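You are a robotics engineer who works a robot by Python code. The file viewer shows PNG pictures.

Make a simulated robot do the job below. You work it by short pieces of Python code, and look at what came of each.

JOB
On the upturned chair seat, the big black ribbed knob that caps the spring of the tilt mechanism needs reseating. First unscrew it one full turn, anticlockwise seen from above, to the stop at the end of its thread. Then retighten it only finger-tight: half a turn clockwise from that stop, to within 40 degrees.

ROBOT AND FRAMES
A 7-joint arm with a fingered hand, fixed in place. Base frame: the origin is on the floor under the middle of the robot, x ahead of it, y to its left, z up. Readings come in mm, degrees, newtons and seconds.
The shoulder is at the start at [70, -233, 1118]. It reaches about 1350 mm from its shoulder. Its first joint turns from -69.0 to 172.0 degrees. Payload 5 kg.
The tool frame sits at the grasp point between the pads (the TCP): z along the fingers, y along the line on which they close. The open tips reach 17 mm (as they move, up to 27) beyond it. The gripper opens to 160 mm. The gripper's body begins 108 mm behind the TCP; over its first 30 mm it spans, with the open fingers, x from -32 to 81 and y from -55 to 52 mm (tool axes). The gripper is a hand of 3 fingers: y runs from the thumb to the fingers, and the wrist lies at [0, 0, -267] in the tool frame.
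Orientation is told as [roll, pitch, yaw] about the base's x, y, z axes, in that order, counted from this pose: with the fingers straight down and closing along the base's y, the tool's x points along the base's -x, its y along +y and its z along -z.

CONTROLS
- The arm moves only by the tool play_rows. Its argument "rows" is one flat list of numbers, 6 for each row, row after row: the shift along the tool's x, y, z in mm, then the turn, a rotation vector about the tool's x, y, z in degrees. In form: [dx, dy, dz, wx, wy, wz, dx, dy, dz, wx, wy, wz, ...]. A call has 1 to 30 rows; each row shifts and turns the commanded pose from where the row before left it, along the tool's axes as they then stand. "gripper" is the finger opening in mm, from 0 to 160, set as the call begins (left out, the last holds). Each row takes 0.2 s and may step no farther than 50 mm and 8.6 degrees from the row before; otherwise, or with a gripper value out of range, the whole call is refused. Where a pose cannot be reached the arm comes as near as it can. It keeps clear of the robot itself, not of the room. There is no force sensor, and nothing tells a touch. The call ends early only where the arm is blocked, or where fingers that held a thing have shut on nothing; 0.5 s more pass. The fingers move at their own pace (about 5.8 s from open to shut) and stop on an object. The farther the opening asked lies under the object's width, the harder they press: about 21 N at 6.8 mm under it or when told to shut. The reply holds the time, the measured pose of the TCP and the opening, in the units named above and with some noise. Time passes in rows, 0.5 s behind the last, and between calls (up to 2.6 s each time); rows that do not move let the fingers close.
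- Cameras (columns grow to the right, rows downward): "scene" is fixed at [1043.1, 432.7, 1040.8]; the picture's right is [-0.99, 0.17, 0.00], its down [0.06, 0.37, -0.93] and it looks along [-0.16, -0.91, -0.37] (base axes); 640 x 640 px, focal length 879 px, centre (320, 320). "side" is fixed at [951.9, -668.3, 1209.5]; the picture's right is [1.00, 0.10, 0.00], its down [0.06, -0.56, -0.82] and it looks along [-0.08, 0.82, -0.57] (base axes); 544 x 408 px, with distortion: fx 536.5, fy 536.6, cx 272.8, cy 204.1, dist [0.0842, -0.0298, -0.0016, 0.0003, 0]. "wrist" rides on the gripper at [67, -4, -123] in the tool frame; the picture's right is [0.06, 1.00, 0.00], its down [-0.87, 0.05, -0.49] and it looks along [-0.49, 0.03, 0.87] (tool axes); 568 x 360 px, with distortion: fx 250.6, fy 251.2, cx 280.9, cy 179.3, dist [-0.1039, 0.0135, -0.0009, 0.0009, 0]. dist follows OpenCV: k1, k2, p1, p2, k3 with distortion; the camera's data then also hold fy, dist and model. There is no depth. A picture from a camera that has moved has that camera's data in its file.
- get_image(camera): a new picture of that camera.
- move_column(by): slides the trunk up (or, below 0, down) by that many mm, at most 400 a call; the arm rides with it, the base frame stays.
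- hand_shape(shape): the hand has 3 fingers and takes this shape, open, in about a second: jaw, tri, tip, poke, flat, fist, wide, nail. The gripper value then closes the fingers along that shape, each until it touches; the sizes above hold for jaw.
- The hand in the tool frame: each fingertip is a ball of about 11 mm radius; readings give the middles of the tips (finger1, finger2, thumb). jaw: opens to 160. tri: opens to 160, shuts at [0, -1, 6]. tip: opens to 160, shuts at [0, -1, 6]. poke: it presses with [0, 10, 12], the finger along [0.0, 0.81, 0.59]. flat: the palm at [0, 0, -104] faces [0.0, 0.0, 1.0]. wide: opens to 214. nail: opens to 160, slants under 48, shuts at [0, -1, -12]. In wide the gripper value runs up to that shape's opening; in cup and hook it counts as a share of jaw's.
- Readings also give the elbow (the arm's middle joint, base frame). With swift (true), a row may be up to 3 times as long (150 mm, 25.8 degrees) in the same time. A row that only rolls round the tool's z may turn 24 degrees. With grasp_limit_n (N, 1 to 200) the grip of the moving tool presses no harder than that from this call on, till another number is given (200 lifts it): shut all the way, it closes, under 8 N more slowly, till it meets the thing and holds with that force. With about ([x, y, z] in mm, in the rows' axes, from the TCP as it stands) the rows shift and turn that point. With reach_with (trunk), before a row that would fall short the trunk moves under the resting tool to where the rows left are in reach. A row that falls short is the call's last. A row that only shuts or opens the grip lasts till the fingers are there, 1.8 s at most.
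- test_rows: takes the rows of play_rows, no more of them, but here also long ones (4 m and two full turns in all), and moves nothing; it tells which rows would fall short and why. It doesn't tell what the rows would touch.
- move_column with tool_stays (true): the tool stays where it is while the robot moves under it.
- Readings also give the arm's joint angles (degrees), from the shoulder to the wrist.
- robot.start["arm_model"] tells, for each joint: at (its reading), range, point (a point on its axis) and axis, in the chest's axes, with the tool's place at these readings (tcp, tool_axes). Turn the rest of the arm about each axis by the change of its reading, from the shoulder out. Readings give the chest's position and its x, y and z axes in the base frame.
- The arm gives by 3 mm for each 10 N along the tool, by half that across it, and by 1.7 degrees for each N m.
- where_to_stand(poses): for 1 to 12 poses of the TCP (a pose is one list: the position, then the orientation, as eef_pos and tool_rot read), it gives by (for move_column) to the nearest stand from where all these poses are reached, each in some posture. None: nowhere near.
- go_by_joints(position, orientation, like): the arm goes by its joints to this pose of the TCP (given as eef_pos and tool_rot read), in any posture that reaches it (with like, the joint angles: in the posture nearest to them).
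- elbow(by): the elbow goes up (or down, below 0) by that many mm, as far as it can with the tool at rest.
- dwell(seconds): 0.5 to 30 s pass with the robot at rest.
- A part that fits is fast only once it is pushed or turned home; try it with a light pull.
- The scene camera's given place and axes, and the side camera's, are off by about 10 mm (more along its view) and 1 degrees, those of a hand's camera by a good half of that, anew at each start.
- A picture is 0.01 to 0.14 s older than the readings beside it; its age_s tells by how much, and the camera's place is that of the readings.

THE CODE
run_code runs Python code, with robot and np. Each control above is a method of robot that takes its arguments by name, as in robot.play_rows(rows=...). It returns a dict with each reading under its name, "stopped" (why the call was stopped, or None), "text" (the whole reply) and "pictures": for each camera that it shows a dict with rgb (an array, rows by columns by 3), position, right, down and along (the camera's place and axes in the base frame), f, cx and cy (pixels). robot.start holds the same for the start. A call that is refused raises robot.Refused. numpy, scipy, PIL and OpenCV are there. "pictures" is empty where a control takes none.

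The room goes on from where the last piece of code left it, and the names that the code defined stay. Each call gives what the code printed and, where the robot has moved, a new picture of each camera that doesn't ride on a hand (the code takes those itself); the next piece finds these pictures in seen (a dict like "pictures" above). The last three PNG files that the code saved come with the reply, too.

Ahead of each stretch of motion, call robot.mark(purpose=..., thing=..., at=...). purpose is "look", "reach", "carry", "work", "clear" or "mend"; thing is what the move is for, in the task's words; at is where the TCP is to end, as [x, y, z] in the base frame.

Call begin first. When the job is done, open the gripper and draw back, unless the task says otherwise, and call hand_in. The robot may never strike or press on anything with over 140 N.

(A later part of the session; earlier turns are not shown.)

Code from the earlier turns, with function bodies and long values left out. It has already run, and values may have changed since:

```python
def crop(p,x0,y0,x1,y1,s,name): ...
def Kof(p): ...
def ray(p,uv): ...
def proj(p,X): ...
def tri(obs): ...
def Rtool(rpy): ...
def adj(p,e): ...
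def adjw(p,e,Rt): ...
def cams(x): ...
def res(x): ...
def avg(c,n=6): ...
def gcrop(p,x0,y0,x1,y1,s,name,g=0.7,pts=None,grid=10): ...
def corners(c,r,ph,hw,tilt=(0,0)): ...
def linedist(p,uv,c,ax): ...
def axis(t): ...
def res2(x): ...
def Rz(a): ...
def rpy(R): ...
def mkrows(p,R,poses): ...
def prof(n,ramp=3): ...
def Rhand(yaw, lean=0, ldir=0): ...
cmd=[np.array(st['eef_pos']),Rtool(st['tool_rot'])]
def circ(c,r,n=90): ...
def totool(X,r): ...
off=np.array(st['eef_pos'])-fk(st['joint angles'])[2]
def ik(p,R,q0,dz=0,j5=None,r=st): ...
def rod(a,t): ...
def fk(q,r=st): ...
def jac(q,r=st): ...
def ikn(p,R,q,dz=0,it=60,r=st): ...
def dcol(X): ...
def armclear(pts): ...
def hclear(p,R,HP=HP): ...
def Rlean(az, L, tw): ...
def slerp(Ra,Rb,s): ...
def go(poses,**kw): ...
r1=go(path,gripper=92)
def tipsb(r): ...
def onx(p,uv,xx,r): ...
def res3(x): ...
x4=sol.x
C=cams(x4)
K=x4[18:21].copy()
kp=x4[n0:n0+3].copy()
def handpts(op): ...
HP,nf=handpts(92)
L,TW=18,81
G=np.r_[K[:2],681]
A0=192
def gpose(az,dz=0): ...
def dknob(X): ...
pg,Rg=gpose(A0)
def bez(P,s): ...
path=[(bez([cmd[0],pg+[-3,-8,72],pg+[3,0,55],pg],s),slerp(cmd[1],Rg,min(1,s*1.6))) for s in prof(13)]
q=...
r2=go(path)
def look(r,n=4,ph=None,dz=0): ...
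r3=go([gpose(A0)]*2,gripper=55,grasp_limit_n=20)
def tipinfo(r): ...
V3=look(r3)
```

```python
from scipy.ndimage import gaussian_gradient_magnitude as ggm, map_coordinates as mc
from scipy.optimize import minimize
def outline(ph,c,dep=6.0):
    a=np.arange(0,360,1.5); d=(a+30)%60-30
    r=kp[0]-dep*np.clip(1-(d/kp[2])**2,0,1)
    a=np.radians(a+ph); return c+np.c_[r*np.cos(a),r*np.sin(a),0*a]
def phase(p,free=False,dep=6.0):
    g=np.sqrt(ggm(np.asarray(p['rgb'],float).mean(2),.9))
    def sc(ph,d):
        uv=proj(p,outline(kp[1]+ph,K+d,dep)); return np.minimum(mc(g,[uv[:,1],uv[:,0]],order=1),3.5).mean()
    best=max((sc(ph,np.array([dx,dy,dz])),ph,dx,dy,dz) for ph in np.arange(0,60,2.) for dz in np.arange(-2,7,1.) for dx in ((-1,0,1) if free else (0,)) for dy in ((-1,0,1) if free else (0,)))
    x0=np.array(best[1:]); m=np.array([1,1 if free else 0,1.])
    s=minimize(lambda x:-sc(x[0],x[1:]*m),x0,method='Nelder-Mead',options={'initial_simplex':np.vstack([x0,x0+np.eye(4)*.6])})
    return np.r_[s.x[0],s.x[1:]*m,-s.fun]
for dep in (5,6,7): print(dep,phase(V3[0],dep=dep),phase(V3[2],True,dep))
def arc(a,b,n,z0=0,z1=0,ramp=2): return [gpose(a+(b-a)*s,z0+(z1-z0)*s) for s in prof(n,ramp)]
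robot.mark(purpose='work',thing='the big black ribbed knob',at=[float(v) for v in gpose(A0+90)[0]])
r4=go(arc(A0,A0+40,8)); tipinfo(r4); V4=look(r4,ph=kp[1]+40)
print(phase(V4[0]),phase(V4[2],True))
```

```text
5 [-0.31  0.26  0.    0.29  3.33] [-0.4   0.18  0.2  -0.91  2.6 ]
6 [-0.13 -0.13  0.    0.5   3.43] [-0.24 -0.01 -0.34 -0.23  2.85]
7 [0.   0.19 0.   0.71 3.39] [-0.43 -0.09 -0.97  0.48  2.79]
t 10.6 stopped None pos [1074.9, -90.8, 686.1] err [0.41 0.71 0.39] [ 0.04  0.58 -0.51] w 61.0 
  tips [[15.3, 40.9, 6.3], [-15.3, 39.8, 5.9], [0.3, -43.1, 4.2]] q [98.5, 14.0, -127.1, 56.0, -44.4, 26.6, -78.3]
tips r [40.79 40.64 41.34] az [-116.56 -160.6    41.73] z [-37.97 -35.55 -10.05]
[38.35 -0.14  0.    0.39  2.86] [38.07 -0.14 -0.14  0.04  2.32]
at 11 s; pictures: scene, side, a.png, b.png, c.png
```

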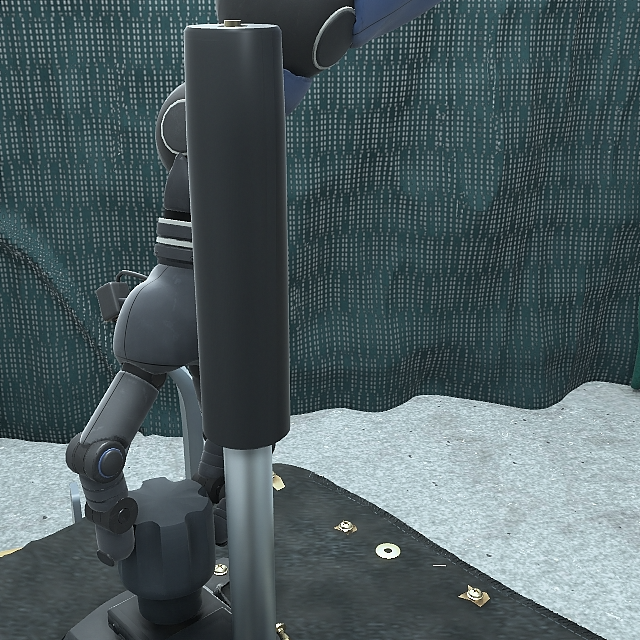

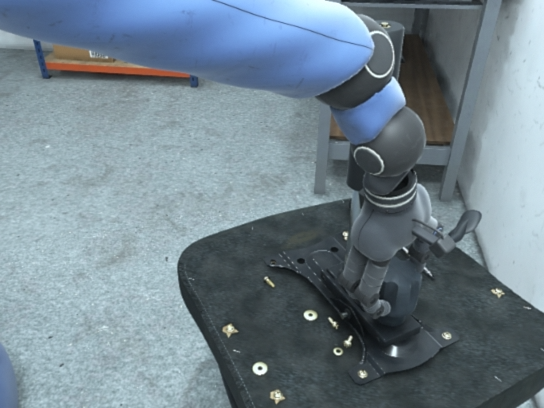

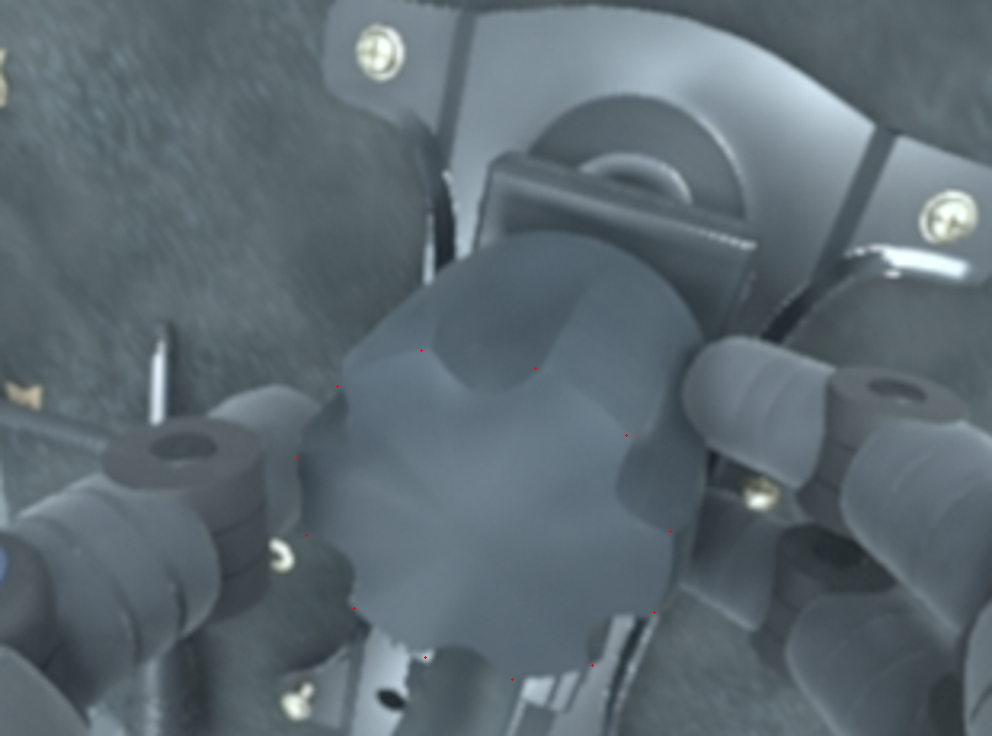

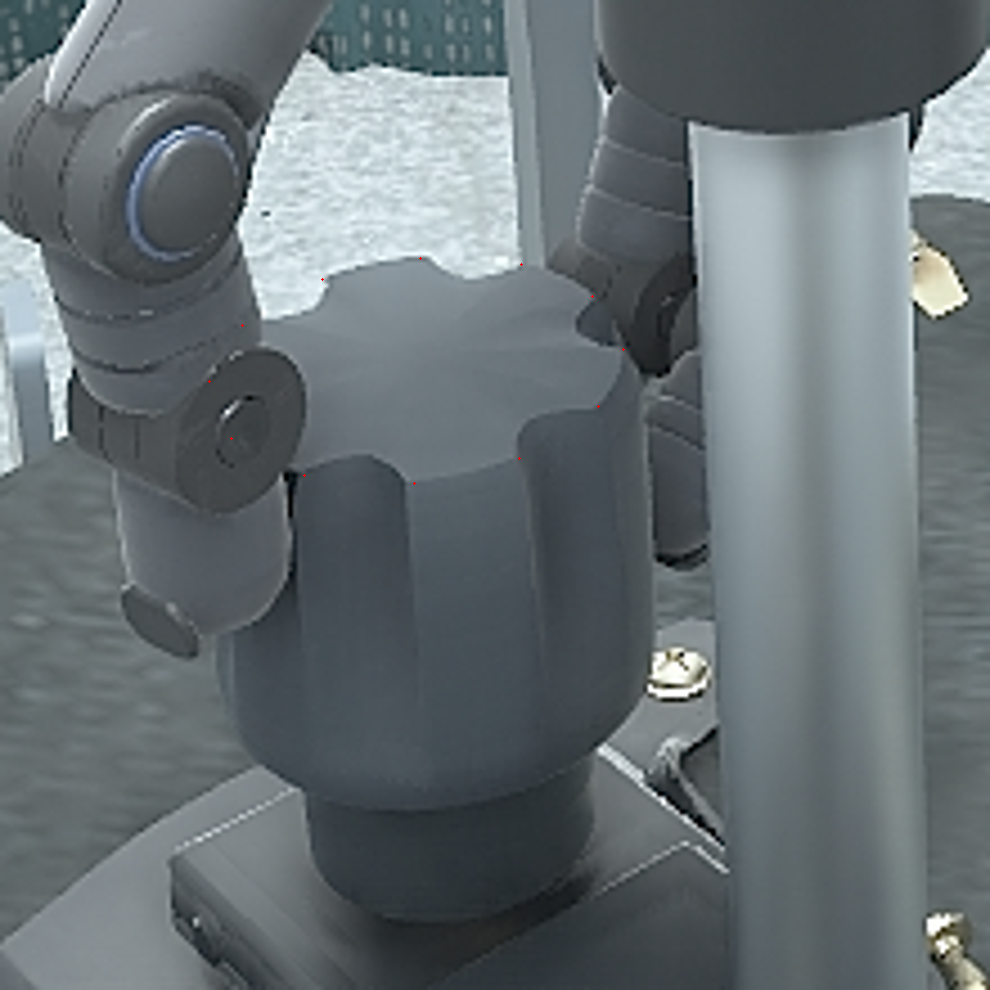

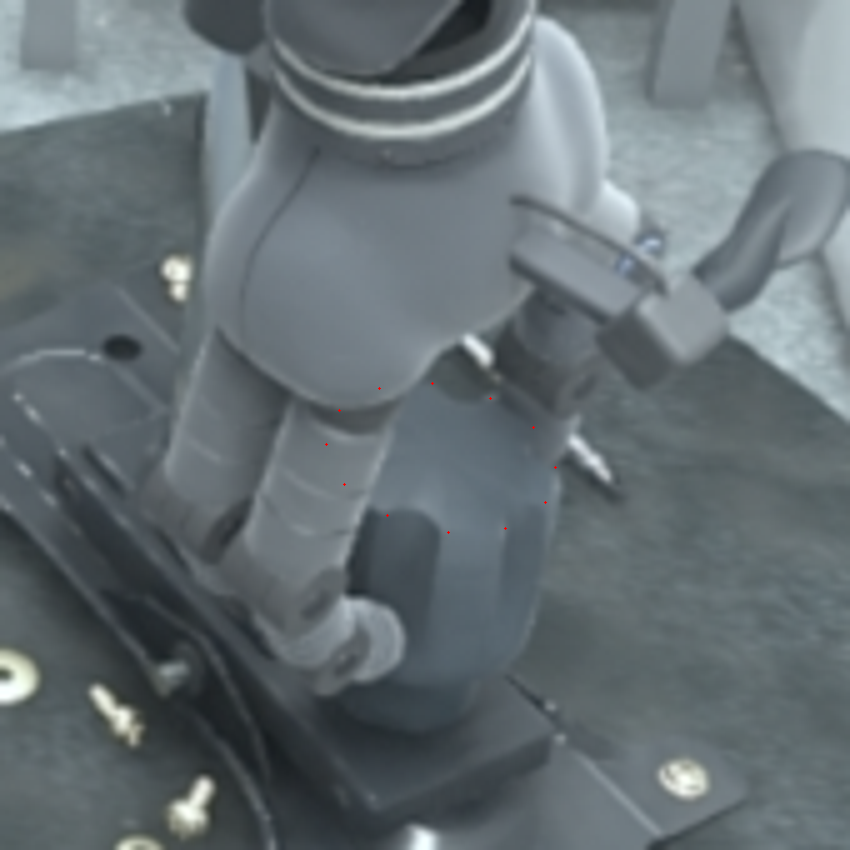

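```python
A1=285
ps=arc(A0+40,A1,10); print(robot.test_rows(rows=mkrows(*cmd,ps))['text'])
def arminfo(r):
    pts=fk(r['joint angles'],r)[0]+off; print('arm clear',np.array(armclear(pts)),'hand',np.array(hclear(np.array(r['eef_pos']),Rtool(r['tool_rot']),HP)).round())
r5=go(ps); tipinfo(r5); arminfo(r5); V5=look(r5,ph=kp[1]+91)
print(phase(V5[0]),phase(V5[2],True))
```

```text
every row is in reach
fingertips at the last pose, as now bent (base frame): [[1094.0, -127.0, 668.0], [1064.0, -130.0, 670.0], [1071.0, -50.0, 695.0]]
t 12.8 stopped None pos [1075.0, -91.5, 687.0] err [-1.12  0.34  1.29] [-0.54  0.37 -0.31] w 61.1 
  tips [[15.3, 40.9, 6.3], [-15.3, 39.8, 5.9], [0.3, -43.1, 4.2]] q [94.7, 1.9, -145.2, 31.5, -41.5, 62.4, -130.4]
tips r [40.84 41.3  41.02] az [ -64.64 -108.27   96.09] z [-37.01 -34.59  -9.23]
arm clear [101. 101. 134.] hand [26. 41.]
[31.34  0.42  0.    0.71  2.49] [31.45  0.09  0.39 -0.27  1.91]
at 13 s; pictures: scene, side, a.png, b.png, c.png
```

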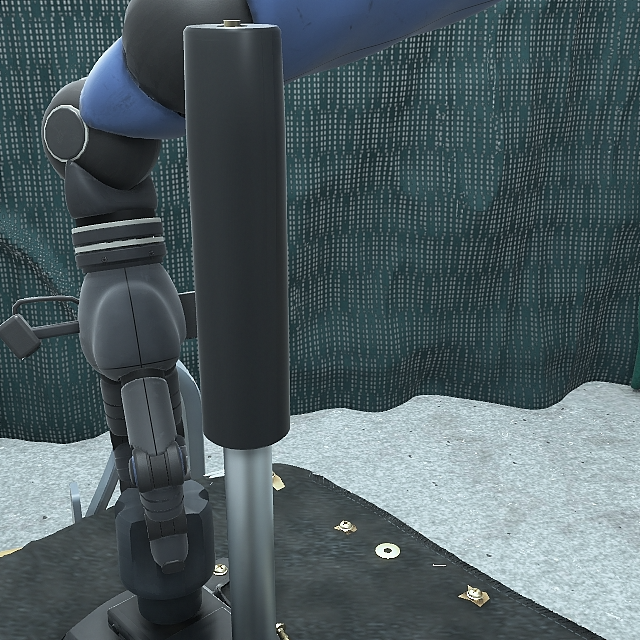

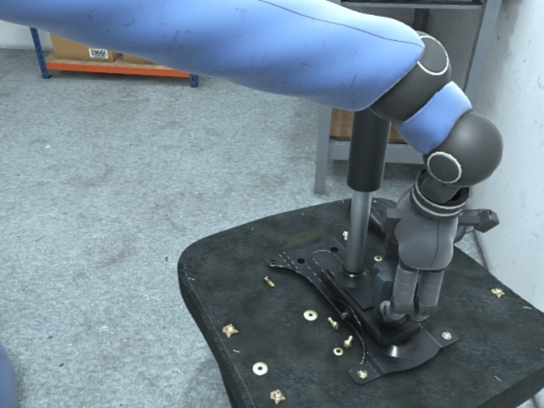

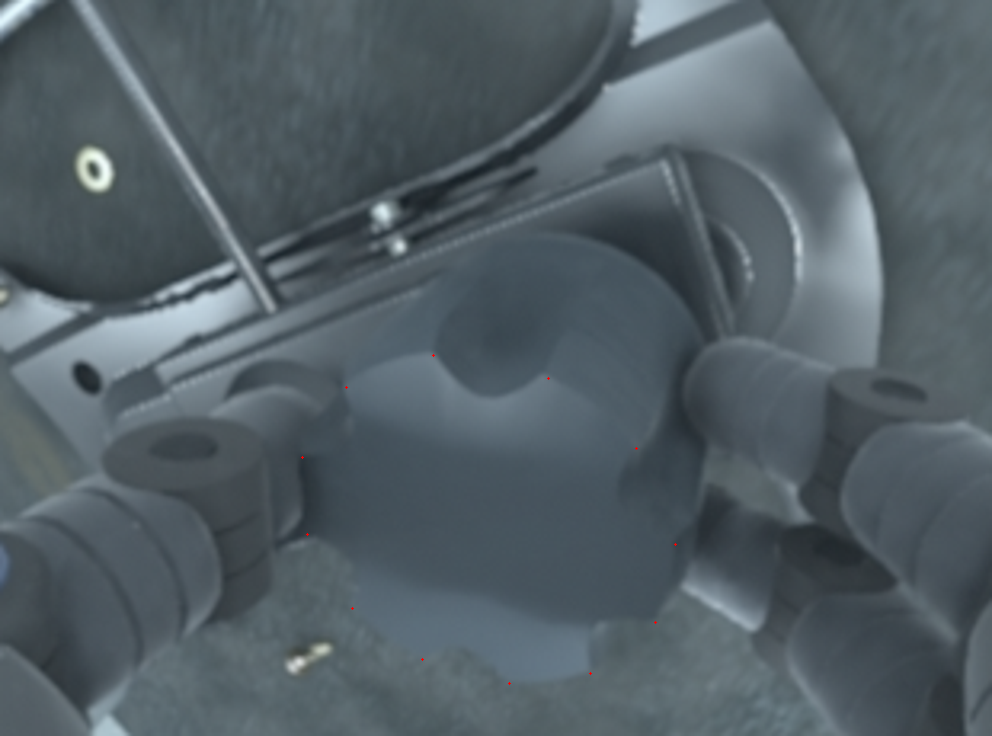

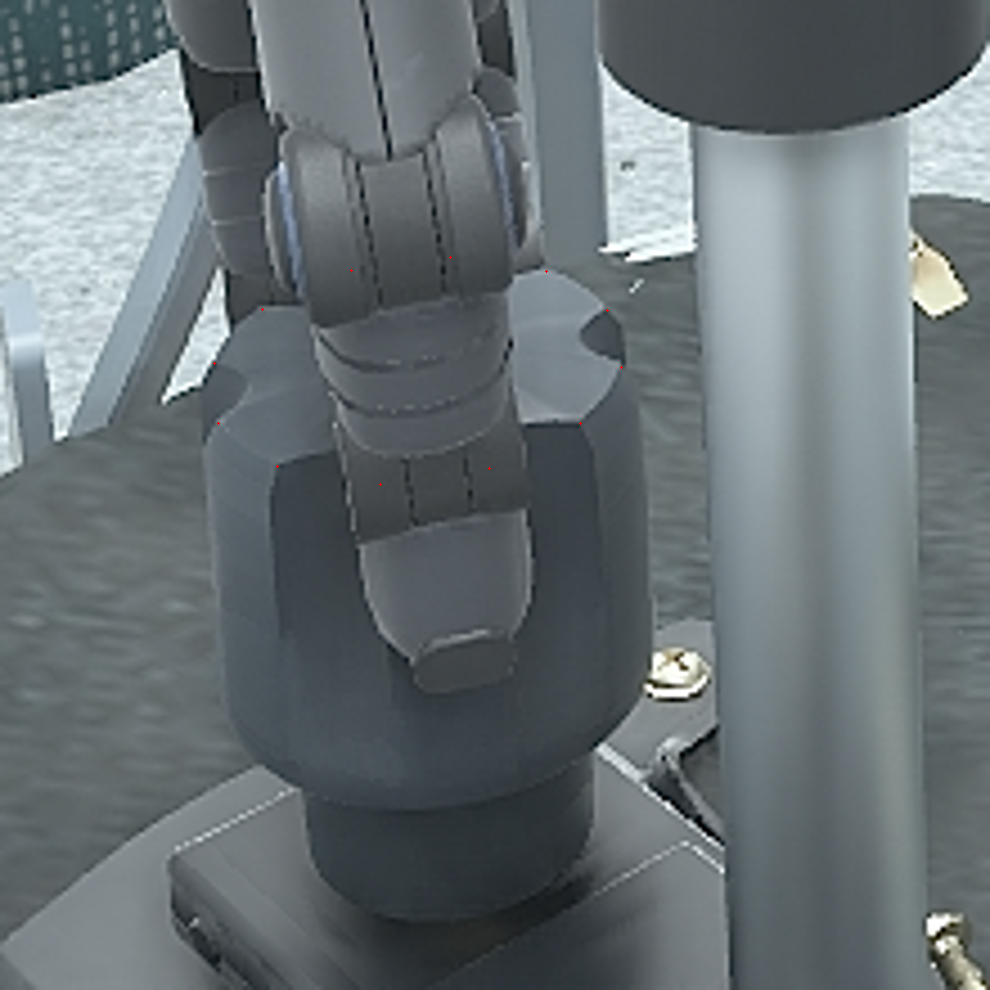

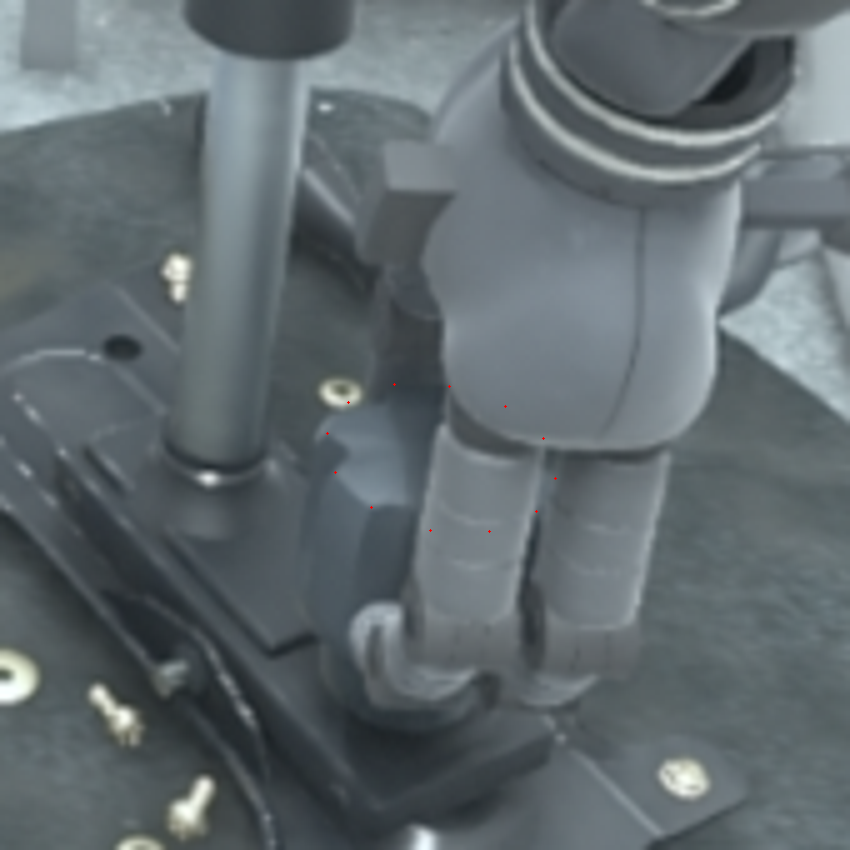

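```python
KN='the big black ribbed knob'
def at(a): return [float(v) for v in gpose(a)[0]]
def regrip(a,b,n=12,N=20):
    robot.mark(purpose='reach',thing=KN,at=at(b))
    r=go([(cmd[0].copy(),cmd[1].copy())]+arc(a,b,n+1,ramp=1.5),gripper=84); arminfo(r)
    ph=phase(adj(avg('scene',2),x4[:6])); print('open phase',ph)
    assert r['stopped'] is None and np.linalg.norm(np.array(r['eef_pos'])-cmd[0])<3.5
    r=go([gpose(b)],gripper=53,grasp_limit_n=N); tipinfo(r); return r
print(robot.test_rows(rows=mkrows(*cmd,arc(A1,A0,13,ramp=1.5)))['text'])
r6=regrip(A1,A0); V6=look(r6,ph=kp[1]+91); print(phase(V6[0]),phase(V6[2],True))
```

```text
every row is in reach
fingertips at the last pose, as now bent (base frame): [[1037.0, -106.0, 668.0], [1036.0, -76.0, 670.0], [1116.0, -88.0, 696.0]]
t 16.7 stopped None pos [1073.0, -89.3, 688.4] err [-0.82  1.13  2.69] [0.32 0.11 0.07] w 83.9 
  tips [[14.6, 52.9, 5.9], [-14.7, 52.5, 5.3], [0.2, -55.3, 4.7]] q [92.6, 16.0, -108.5, 58.7, -60.4, 1.5, -47.6]
arm clear [93. 76. 68.] hand [36. 20.]
open phase [30.55  0.42  0.    0.82  3.49]
t 17.8 stopped None pos [1073.7, -90.6, 688.2] err [-0.12 -0.17  2.49] [0.21 0.31 0.08] w 62.0 
  tips [[14.8, 39.7, 5.7], [-15.1, 40.4, 5.7], [0.4, -42.7, 4.4]] q [92.6, 15.8, -108.6, 58.1, -60.6, 1.9, -48.0]
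tips r [40.71 41.79 40.1 ] az [-155.93  161.63    1.66] z [-34.93 -33.57  -8.19]
[31.65  0.04  0.    0.52  3.48] [31.26 -1.12  0.99  0.57  2.94]
at 18 s; pictures: scene, side, a.png, b.png, c.png
```

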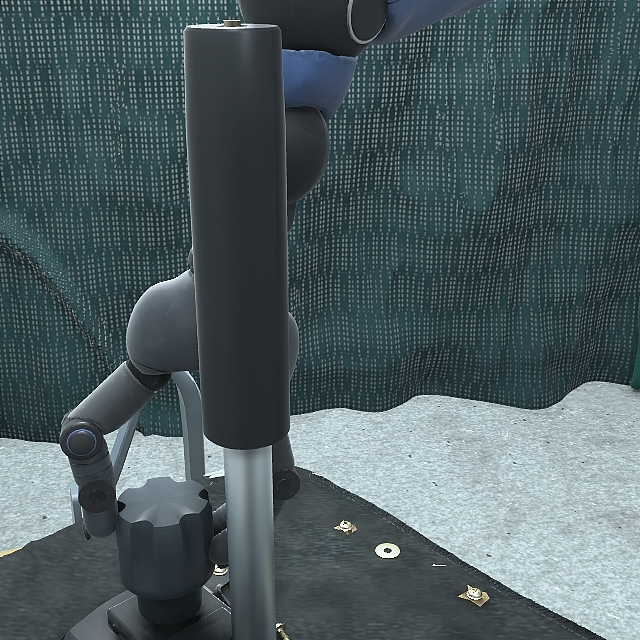

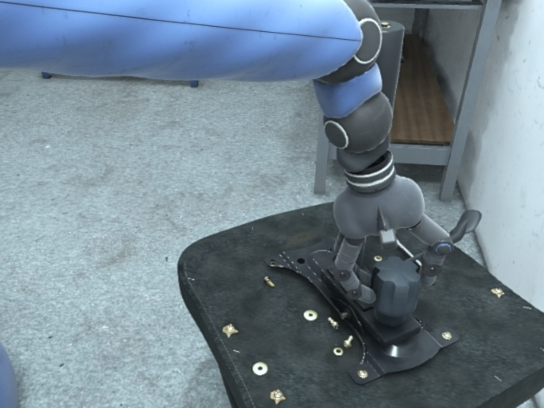

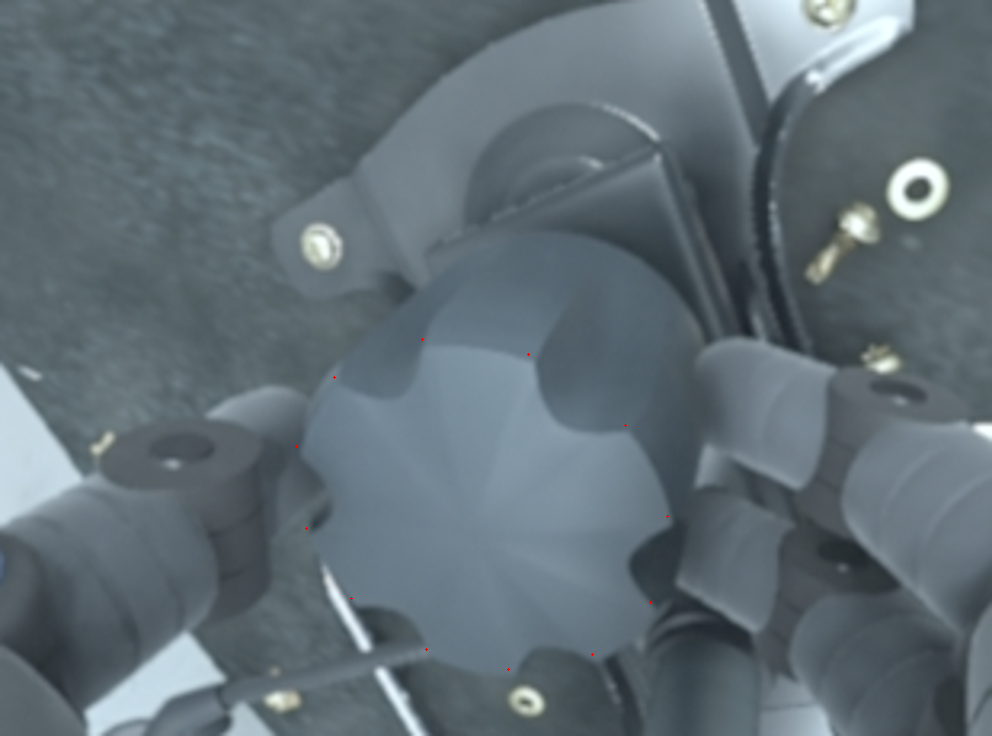

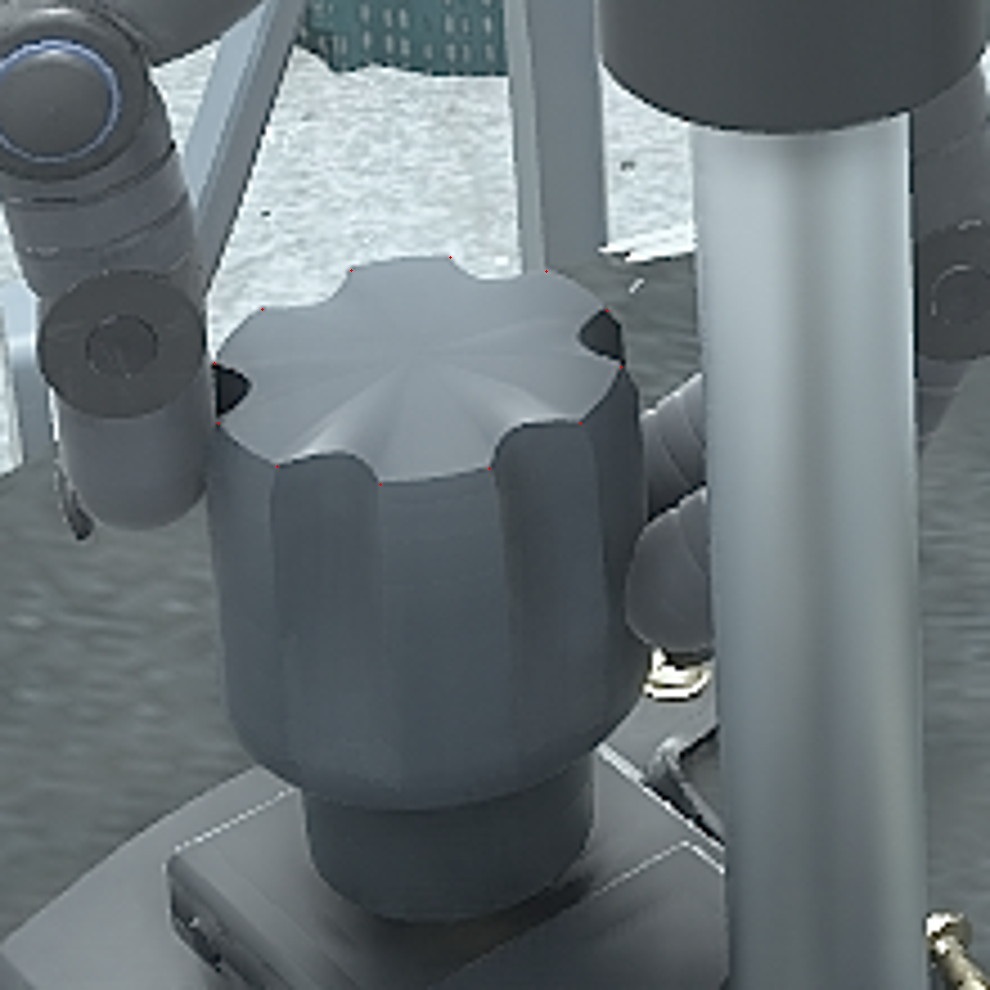

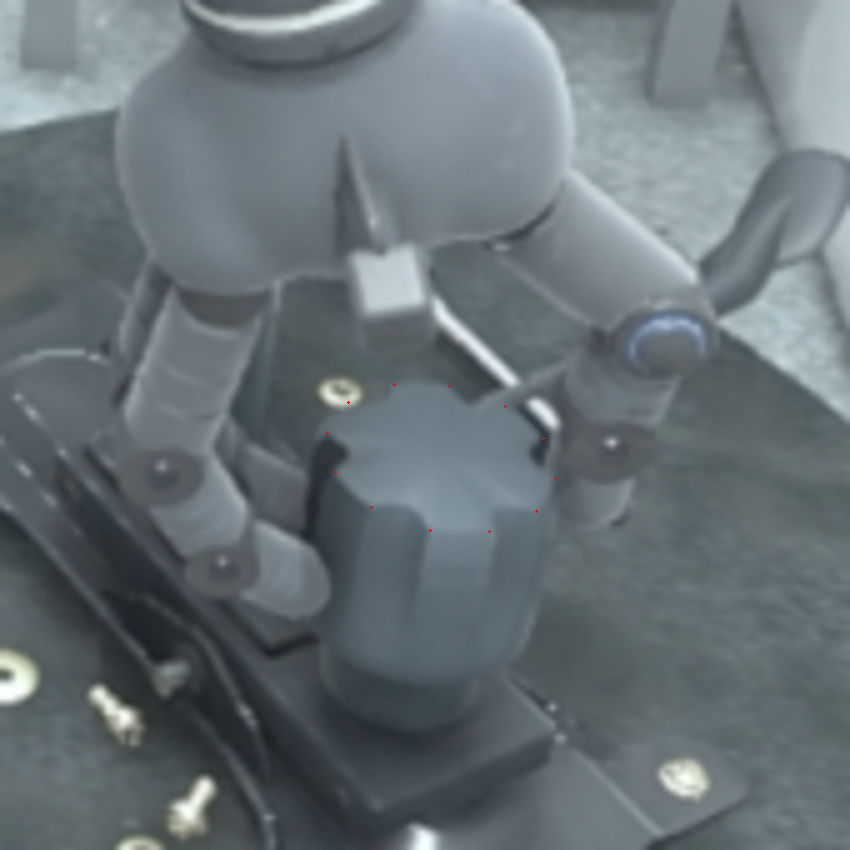

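```python
def stroke(a,b,n=15,**kw):
    ps=arc(a,b,n); t=robot.test_rows(rows=mkrows(*cmd,ps))['text']; assert t.startswith('every row'),t
    robot.mark(purpose='work',thing=KN,at=at(b))
    r=go(ps,**kw); tipinfo(r); arminfo(r); return r
r7=stroke(A0,A1); V7=look(r7,ph=kp[1]+183); print(phase(V7[0]),phase(V7[2],True))
```

```text
t 21.3 stopped None pos [1075.2, -91.3, 688.4] err [-0.92  0.54  2.69] [-0.45  0.48 -0.31] w 61.9 
  tips [[14.8, 39.7, 5.7], [-15.1, 40.4, 5.7], [0.4, -42.7, 4.4]] q [94.4, 1.8, -144.3, 30.7, -43.5, 62.3, -132.3]
tips r [39.64 41.53 40.86] az [ -64.43 -107.54   95.64] z [-34.74 -33.23  -8.07]
arm clear [ 99.  99. 134.] hand [26. 41.]
[1.91 0.05 0.   1.32 2.54] [ 3.25 -0.79  1.1   1.17  1.85]
at 21 s; pictures: scene, side, a.png, b.png, c.png
```

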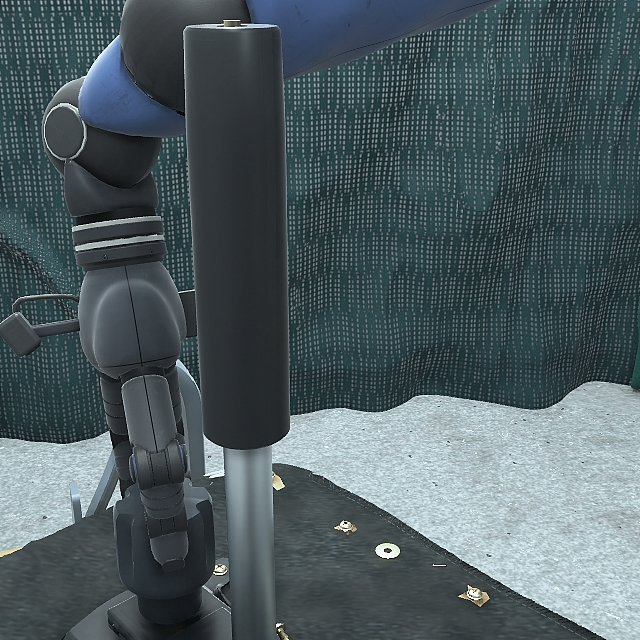

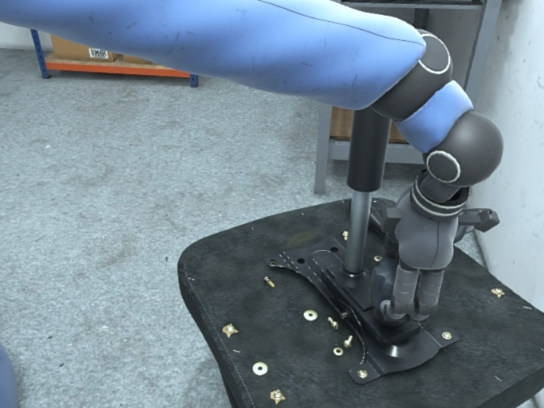

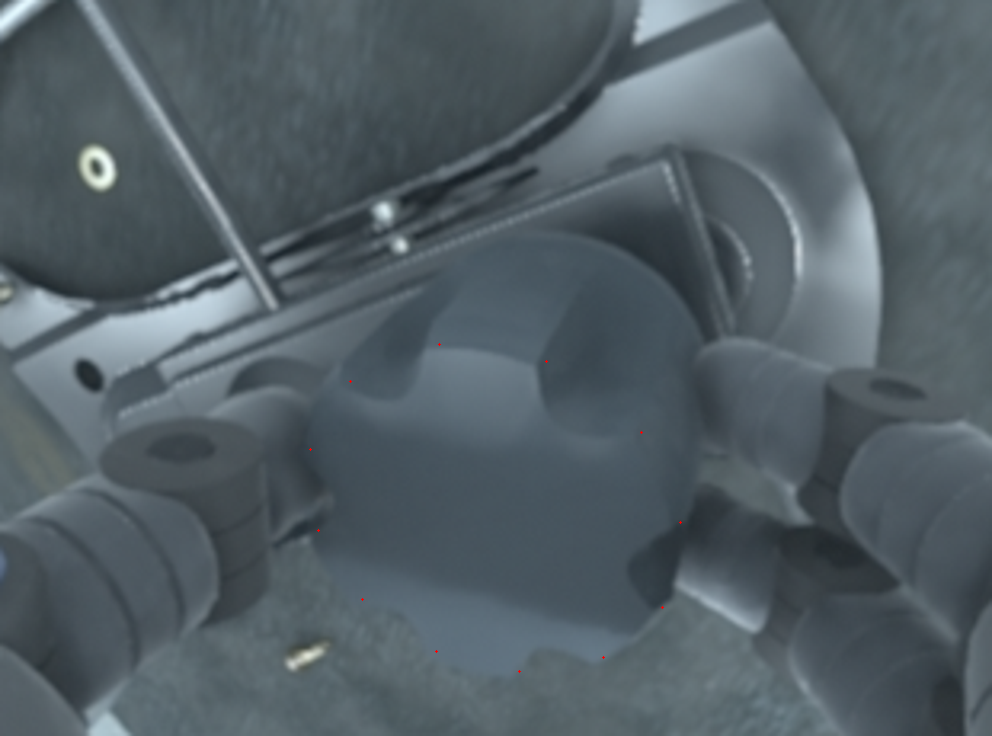

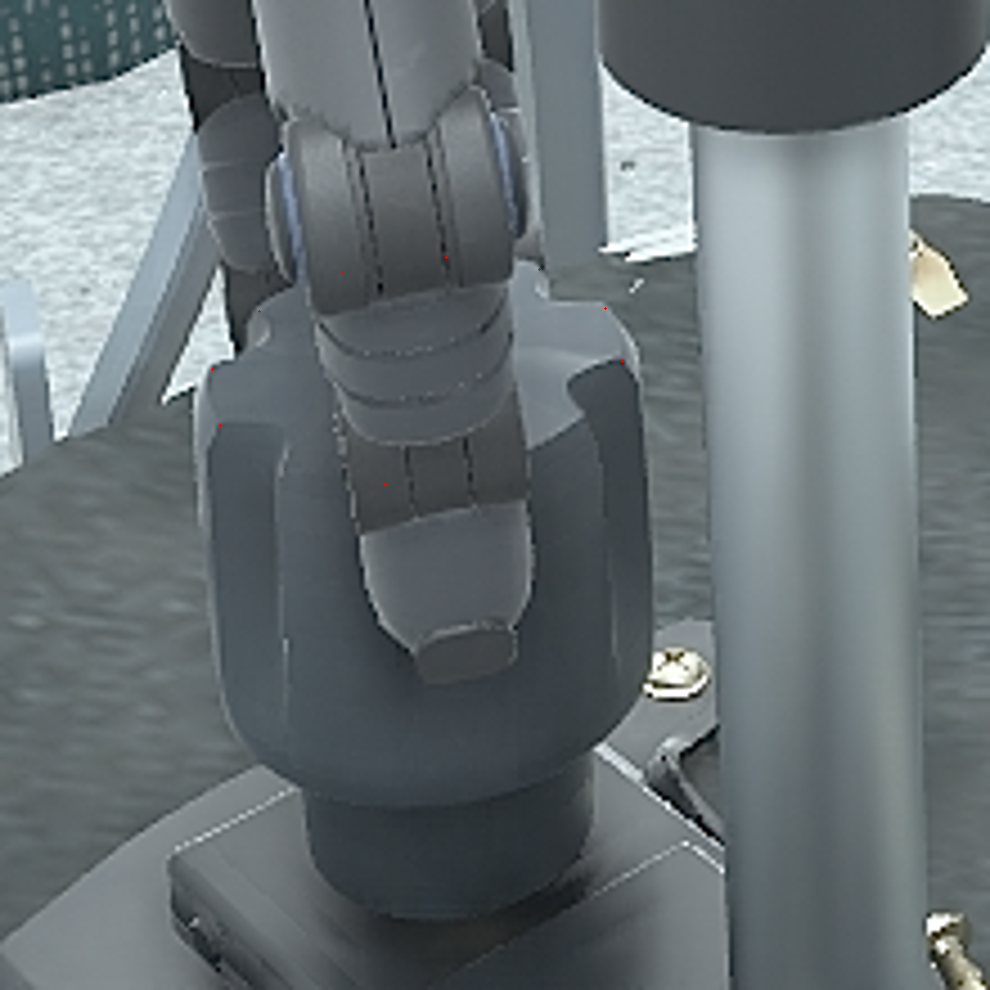

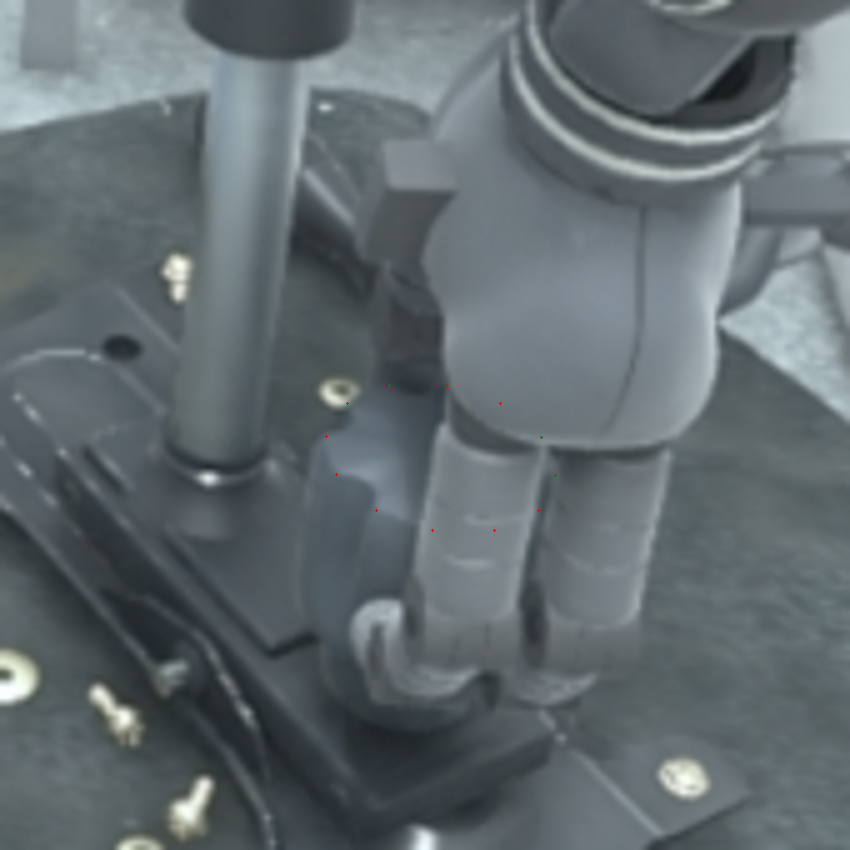

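```python
cmd[0]=cmd[0]+np.array([0,0,1.2])
r8=regrip(A1,A0); V8=look(r8,ph=kp[1]+183); p8=phase(V8[0]); print(p8,phase(V8[2],True))
assert 58<r8['grip_width']<66 and abs((p8[0]-3+30)%60-30)<4
r9=stroke(A0,A1); V9=look(r9,ph=kp[1]+274,dz=1); print(phase(V9[0]),phase(V9[2],True))
```

```text
t 25.3 stopped None pos [1072.6, -90.2, 684.8] err [-1.22  0.23 -0.91] [ 0.12  0.1  -0.13] w 83.3 
  tips [[15.2, 51.5, 5.6], [-14.7, 53.4, 6.5], [-0.2, -54.3, 5.0]] q [91.5, 16.2, -105.7, 58.1, -62.2, -0.4, -49.0]
arm clear [93. 76. 69.] hand [37. 20.]
open phase [ 3.13 -0.01  0.    1.    3.47]
t 26.5 stopped None pos [1073.5, -90.7, 686.4] err [-0.32 -0.27  0.69] [ 0.01  0.39 -0.11] w 61.4 
  tips [[15.5, 39.9, 5.5], [-15.3, 40.1, 6.6], [0.0, -43.9, 5.5]] q [91.6, 15.9, -105.7, 57.6, -62.5, -0.1, -49.1]
tips r [41.47 41.52 41.38] az [-155.24  161.16    2.03] z [-36.52 -36.12 -10.73]
[ 3.19 -0.42  0.    1.1   3.42] [ 3.19 -0.11  0.56 -0.04  2.83]
t 29.8 stopped None pos [1074.7, -91.5, 688.0] err [-1.42  0.34  2.29] [-0.56  0.57 -0.21] w 60.6 
  tips [[15.5, 39.9, 5.5], [-15.3, 40.1, 6.6], [0.0, -43.9, 5.5]] q [93.9, 1.4, -143.1, 29.1, -47.0, 62.1, -135.4]
tips r [40.1  41.51 42.21] az [ -64.32 -108.65   97.05] z [-35.01 -34.29  -9.21]
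arm clear [ 96.  96. 134.] hand [26. 41.]
[36.63  0.16 -0.    1.61  2.49] [35.8  -0.93  1.85  0.13  1.94]
at 30 s; pictures: scene, side, a.png, b.png, c.png
```

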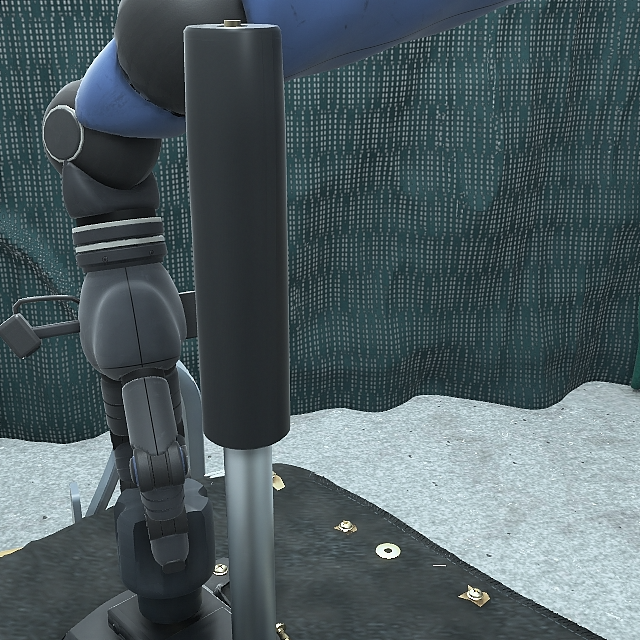

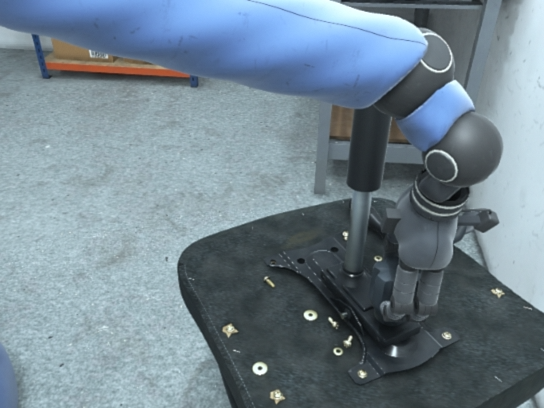

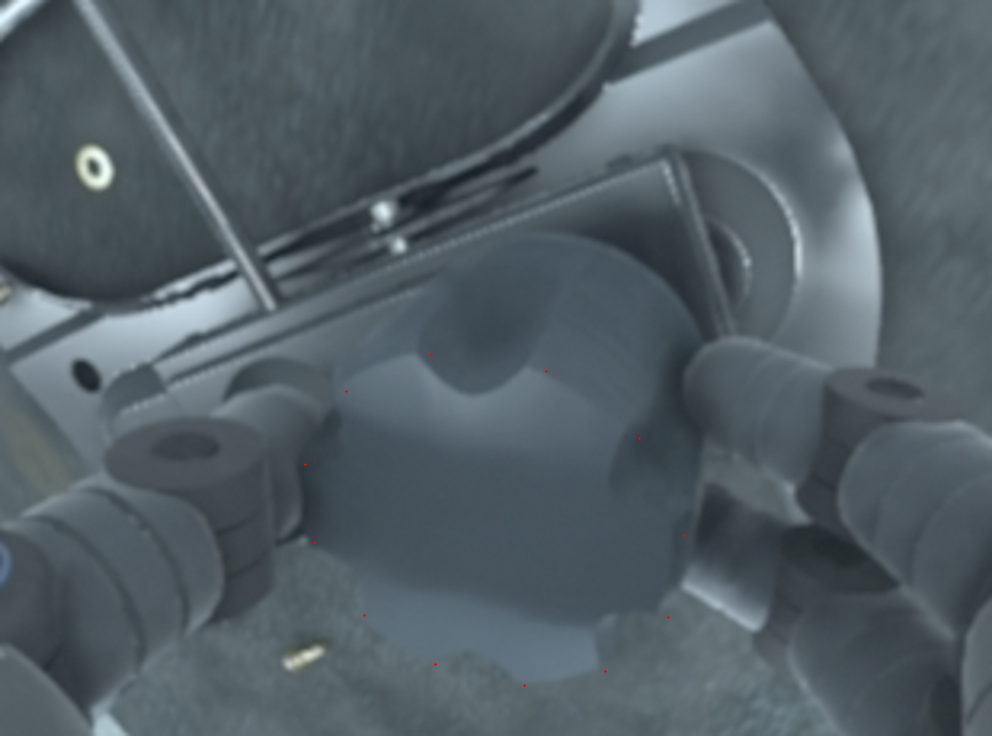

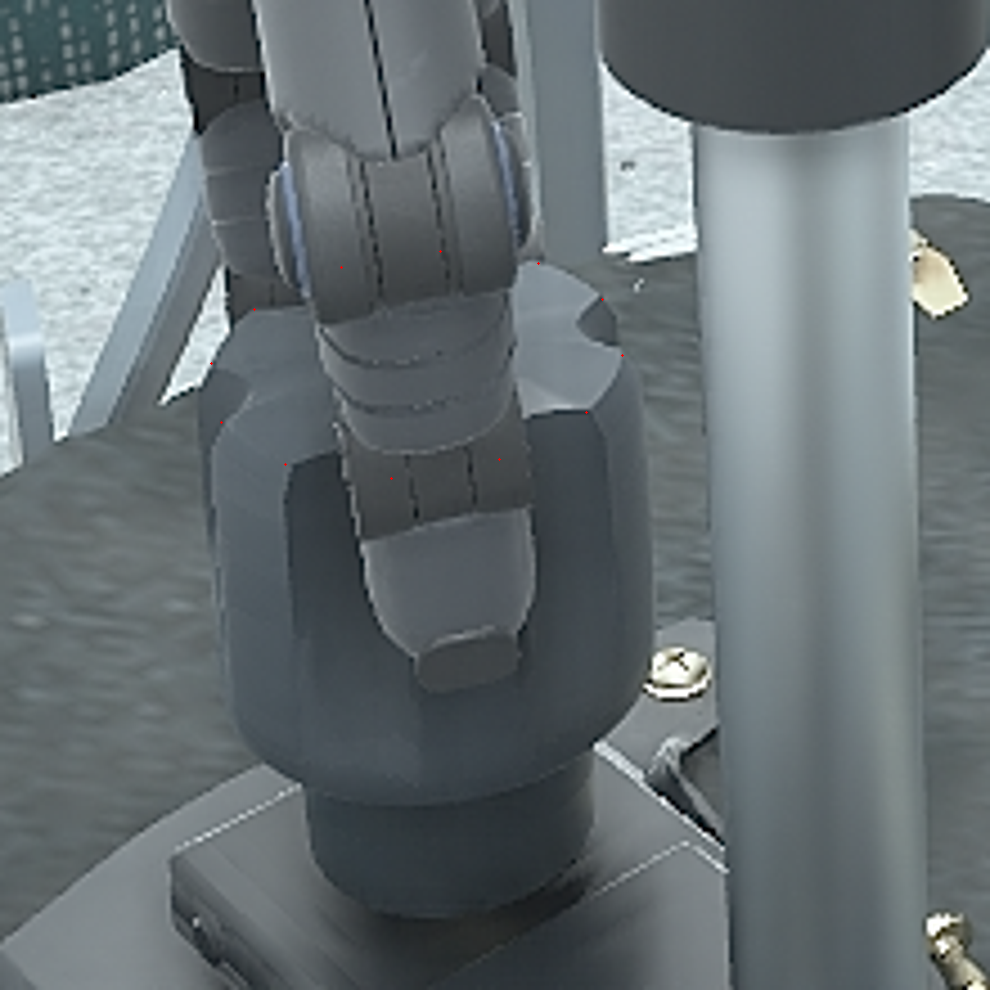

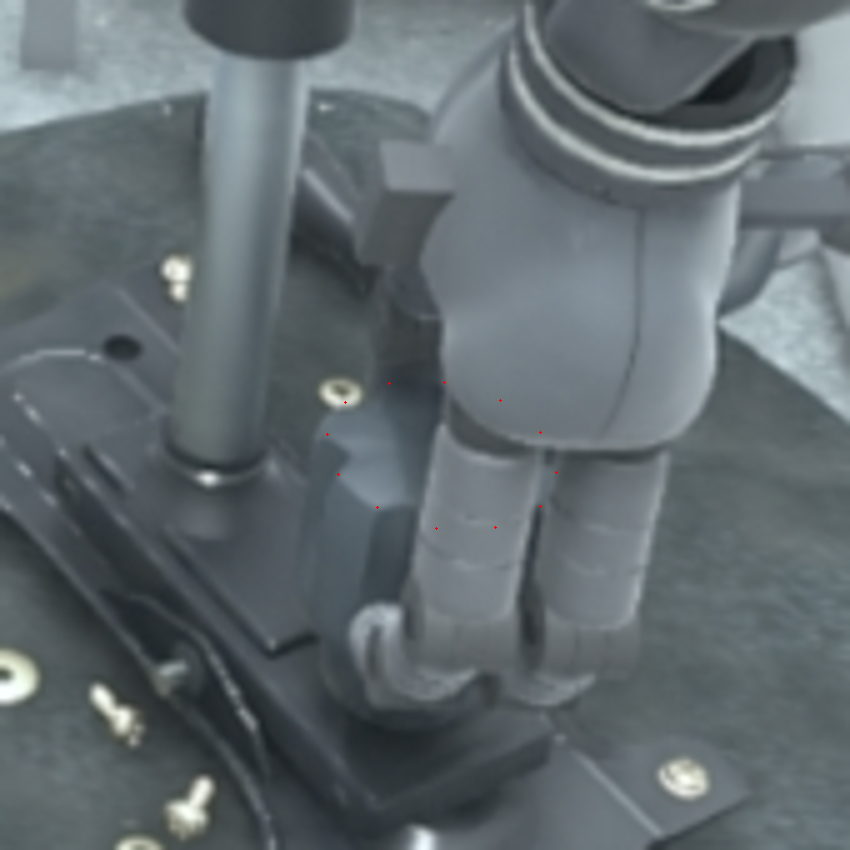

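```python
r10=regrip(A1,A0,N=11); V10=look(r10,ph=kp[1]+276,dz=1); p10=phase(V10[0]); print(p10,phase(V10[2],True))
assert 58<r10['grip_width']<68 and abs((p10[0]-36+30)%60-30)<4
steps=[2,5,7,7,7,7,7,7,7,7,6,5,4,3,2.5,2,2,1.5,1.5,1]
azs=A0+np.cumsum(steps); print(azs[-1])
ps=[gpose(a) for a in azs]; t=robot.test_rows(rows=mkrows(*cmd,ps))['text']; assert t.startswith('every row'),t
robot.mark(purpose='work',thing=KN,at=at(azs[-1]))
r11=go(ps); tipinfo(r11); arminfo(r11); V11=look(r11,n=6,ph=kp[1],dz=1.5); print(phase(V11[0]),phase(V11[2],True))
```

```text
t 33.8 stopped None pos [1070.9, -90.6, 685.2] err [-2.92 -0.17 -0.51] [ 0.22  0.2  -0.32] w 83.4 
  tips [[14.6, 52.6, 6.0], [-15.0, 51.6, 6.3], [0.0, -54.2, 5.7]] q [90.9, 16.5, -103.9, 58.2, -63.3, -1.6, -49.5]
arm clear [94. 75. 68.] hand [38. 20.]
open phase [35.99  0.03  0.    1.65  3.5 ]
t 35.3 stopped None pos [1072.3, -90.4, 687.2] err [-1.52  0.03  1.49] [ 0.21  0.4  -0.21] w 62.6 
  tips [[15.0, 40.0, 5.5], [-15.6, 39.8, 5.4], [1.0, -45.0, 4.9]] q [90.9, 16.2, -104.0, 57.7, -63.4, -1.2, -49.7]
tips r [42.34 42.93 41.09] az [-157.14  160.88    0.93] z [-35.78 -34.02  -9.09]
[34.59 -0.15  0.    1.39  3.49] [35.82 -0.1   0.68 -0.21  2.84]
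283.5
t 39.9 stopped None pos [1074.3, -91.1, 686.9] err [-1.77  0.75  1.19] [-0.43  0.4  -0.61] w 62.6 
  tips [[15.3, 41.0, 6.1], [-15.0, 41.3, 5.5], [0.9, -42.7, 4.9]] q [93.8, 2.0, -140.2, 29.6, -49.8, 59.7, -136.3]
tips r [40.35 42.43 41.26] az [ -67.12 -109.86   94.38] z [-37.01 -34.84 -10.07]
arm clear [ 96.  96. 133.] hand [27. 40.]
[-1.51 -0.68  0.    1.54  2.65] [-0.5  -0.94  0.78  0.98  1.75]
at 40 s; pictures: scene, side, a.png, b.png, c.png
```

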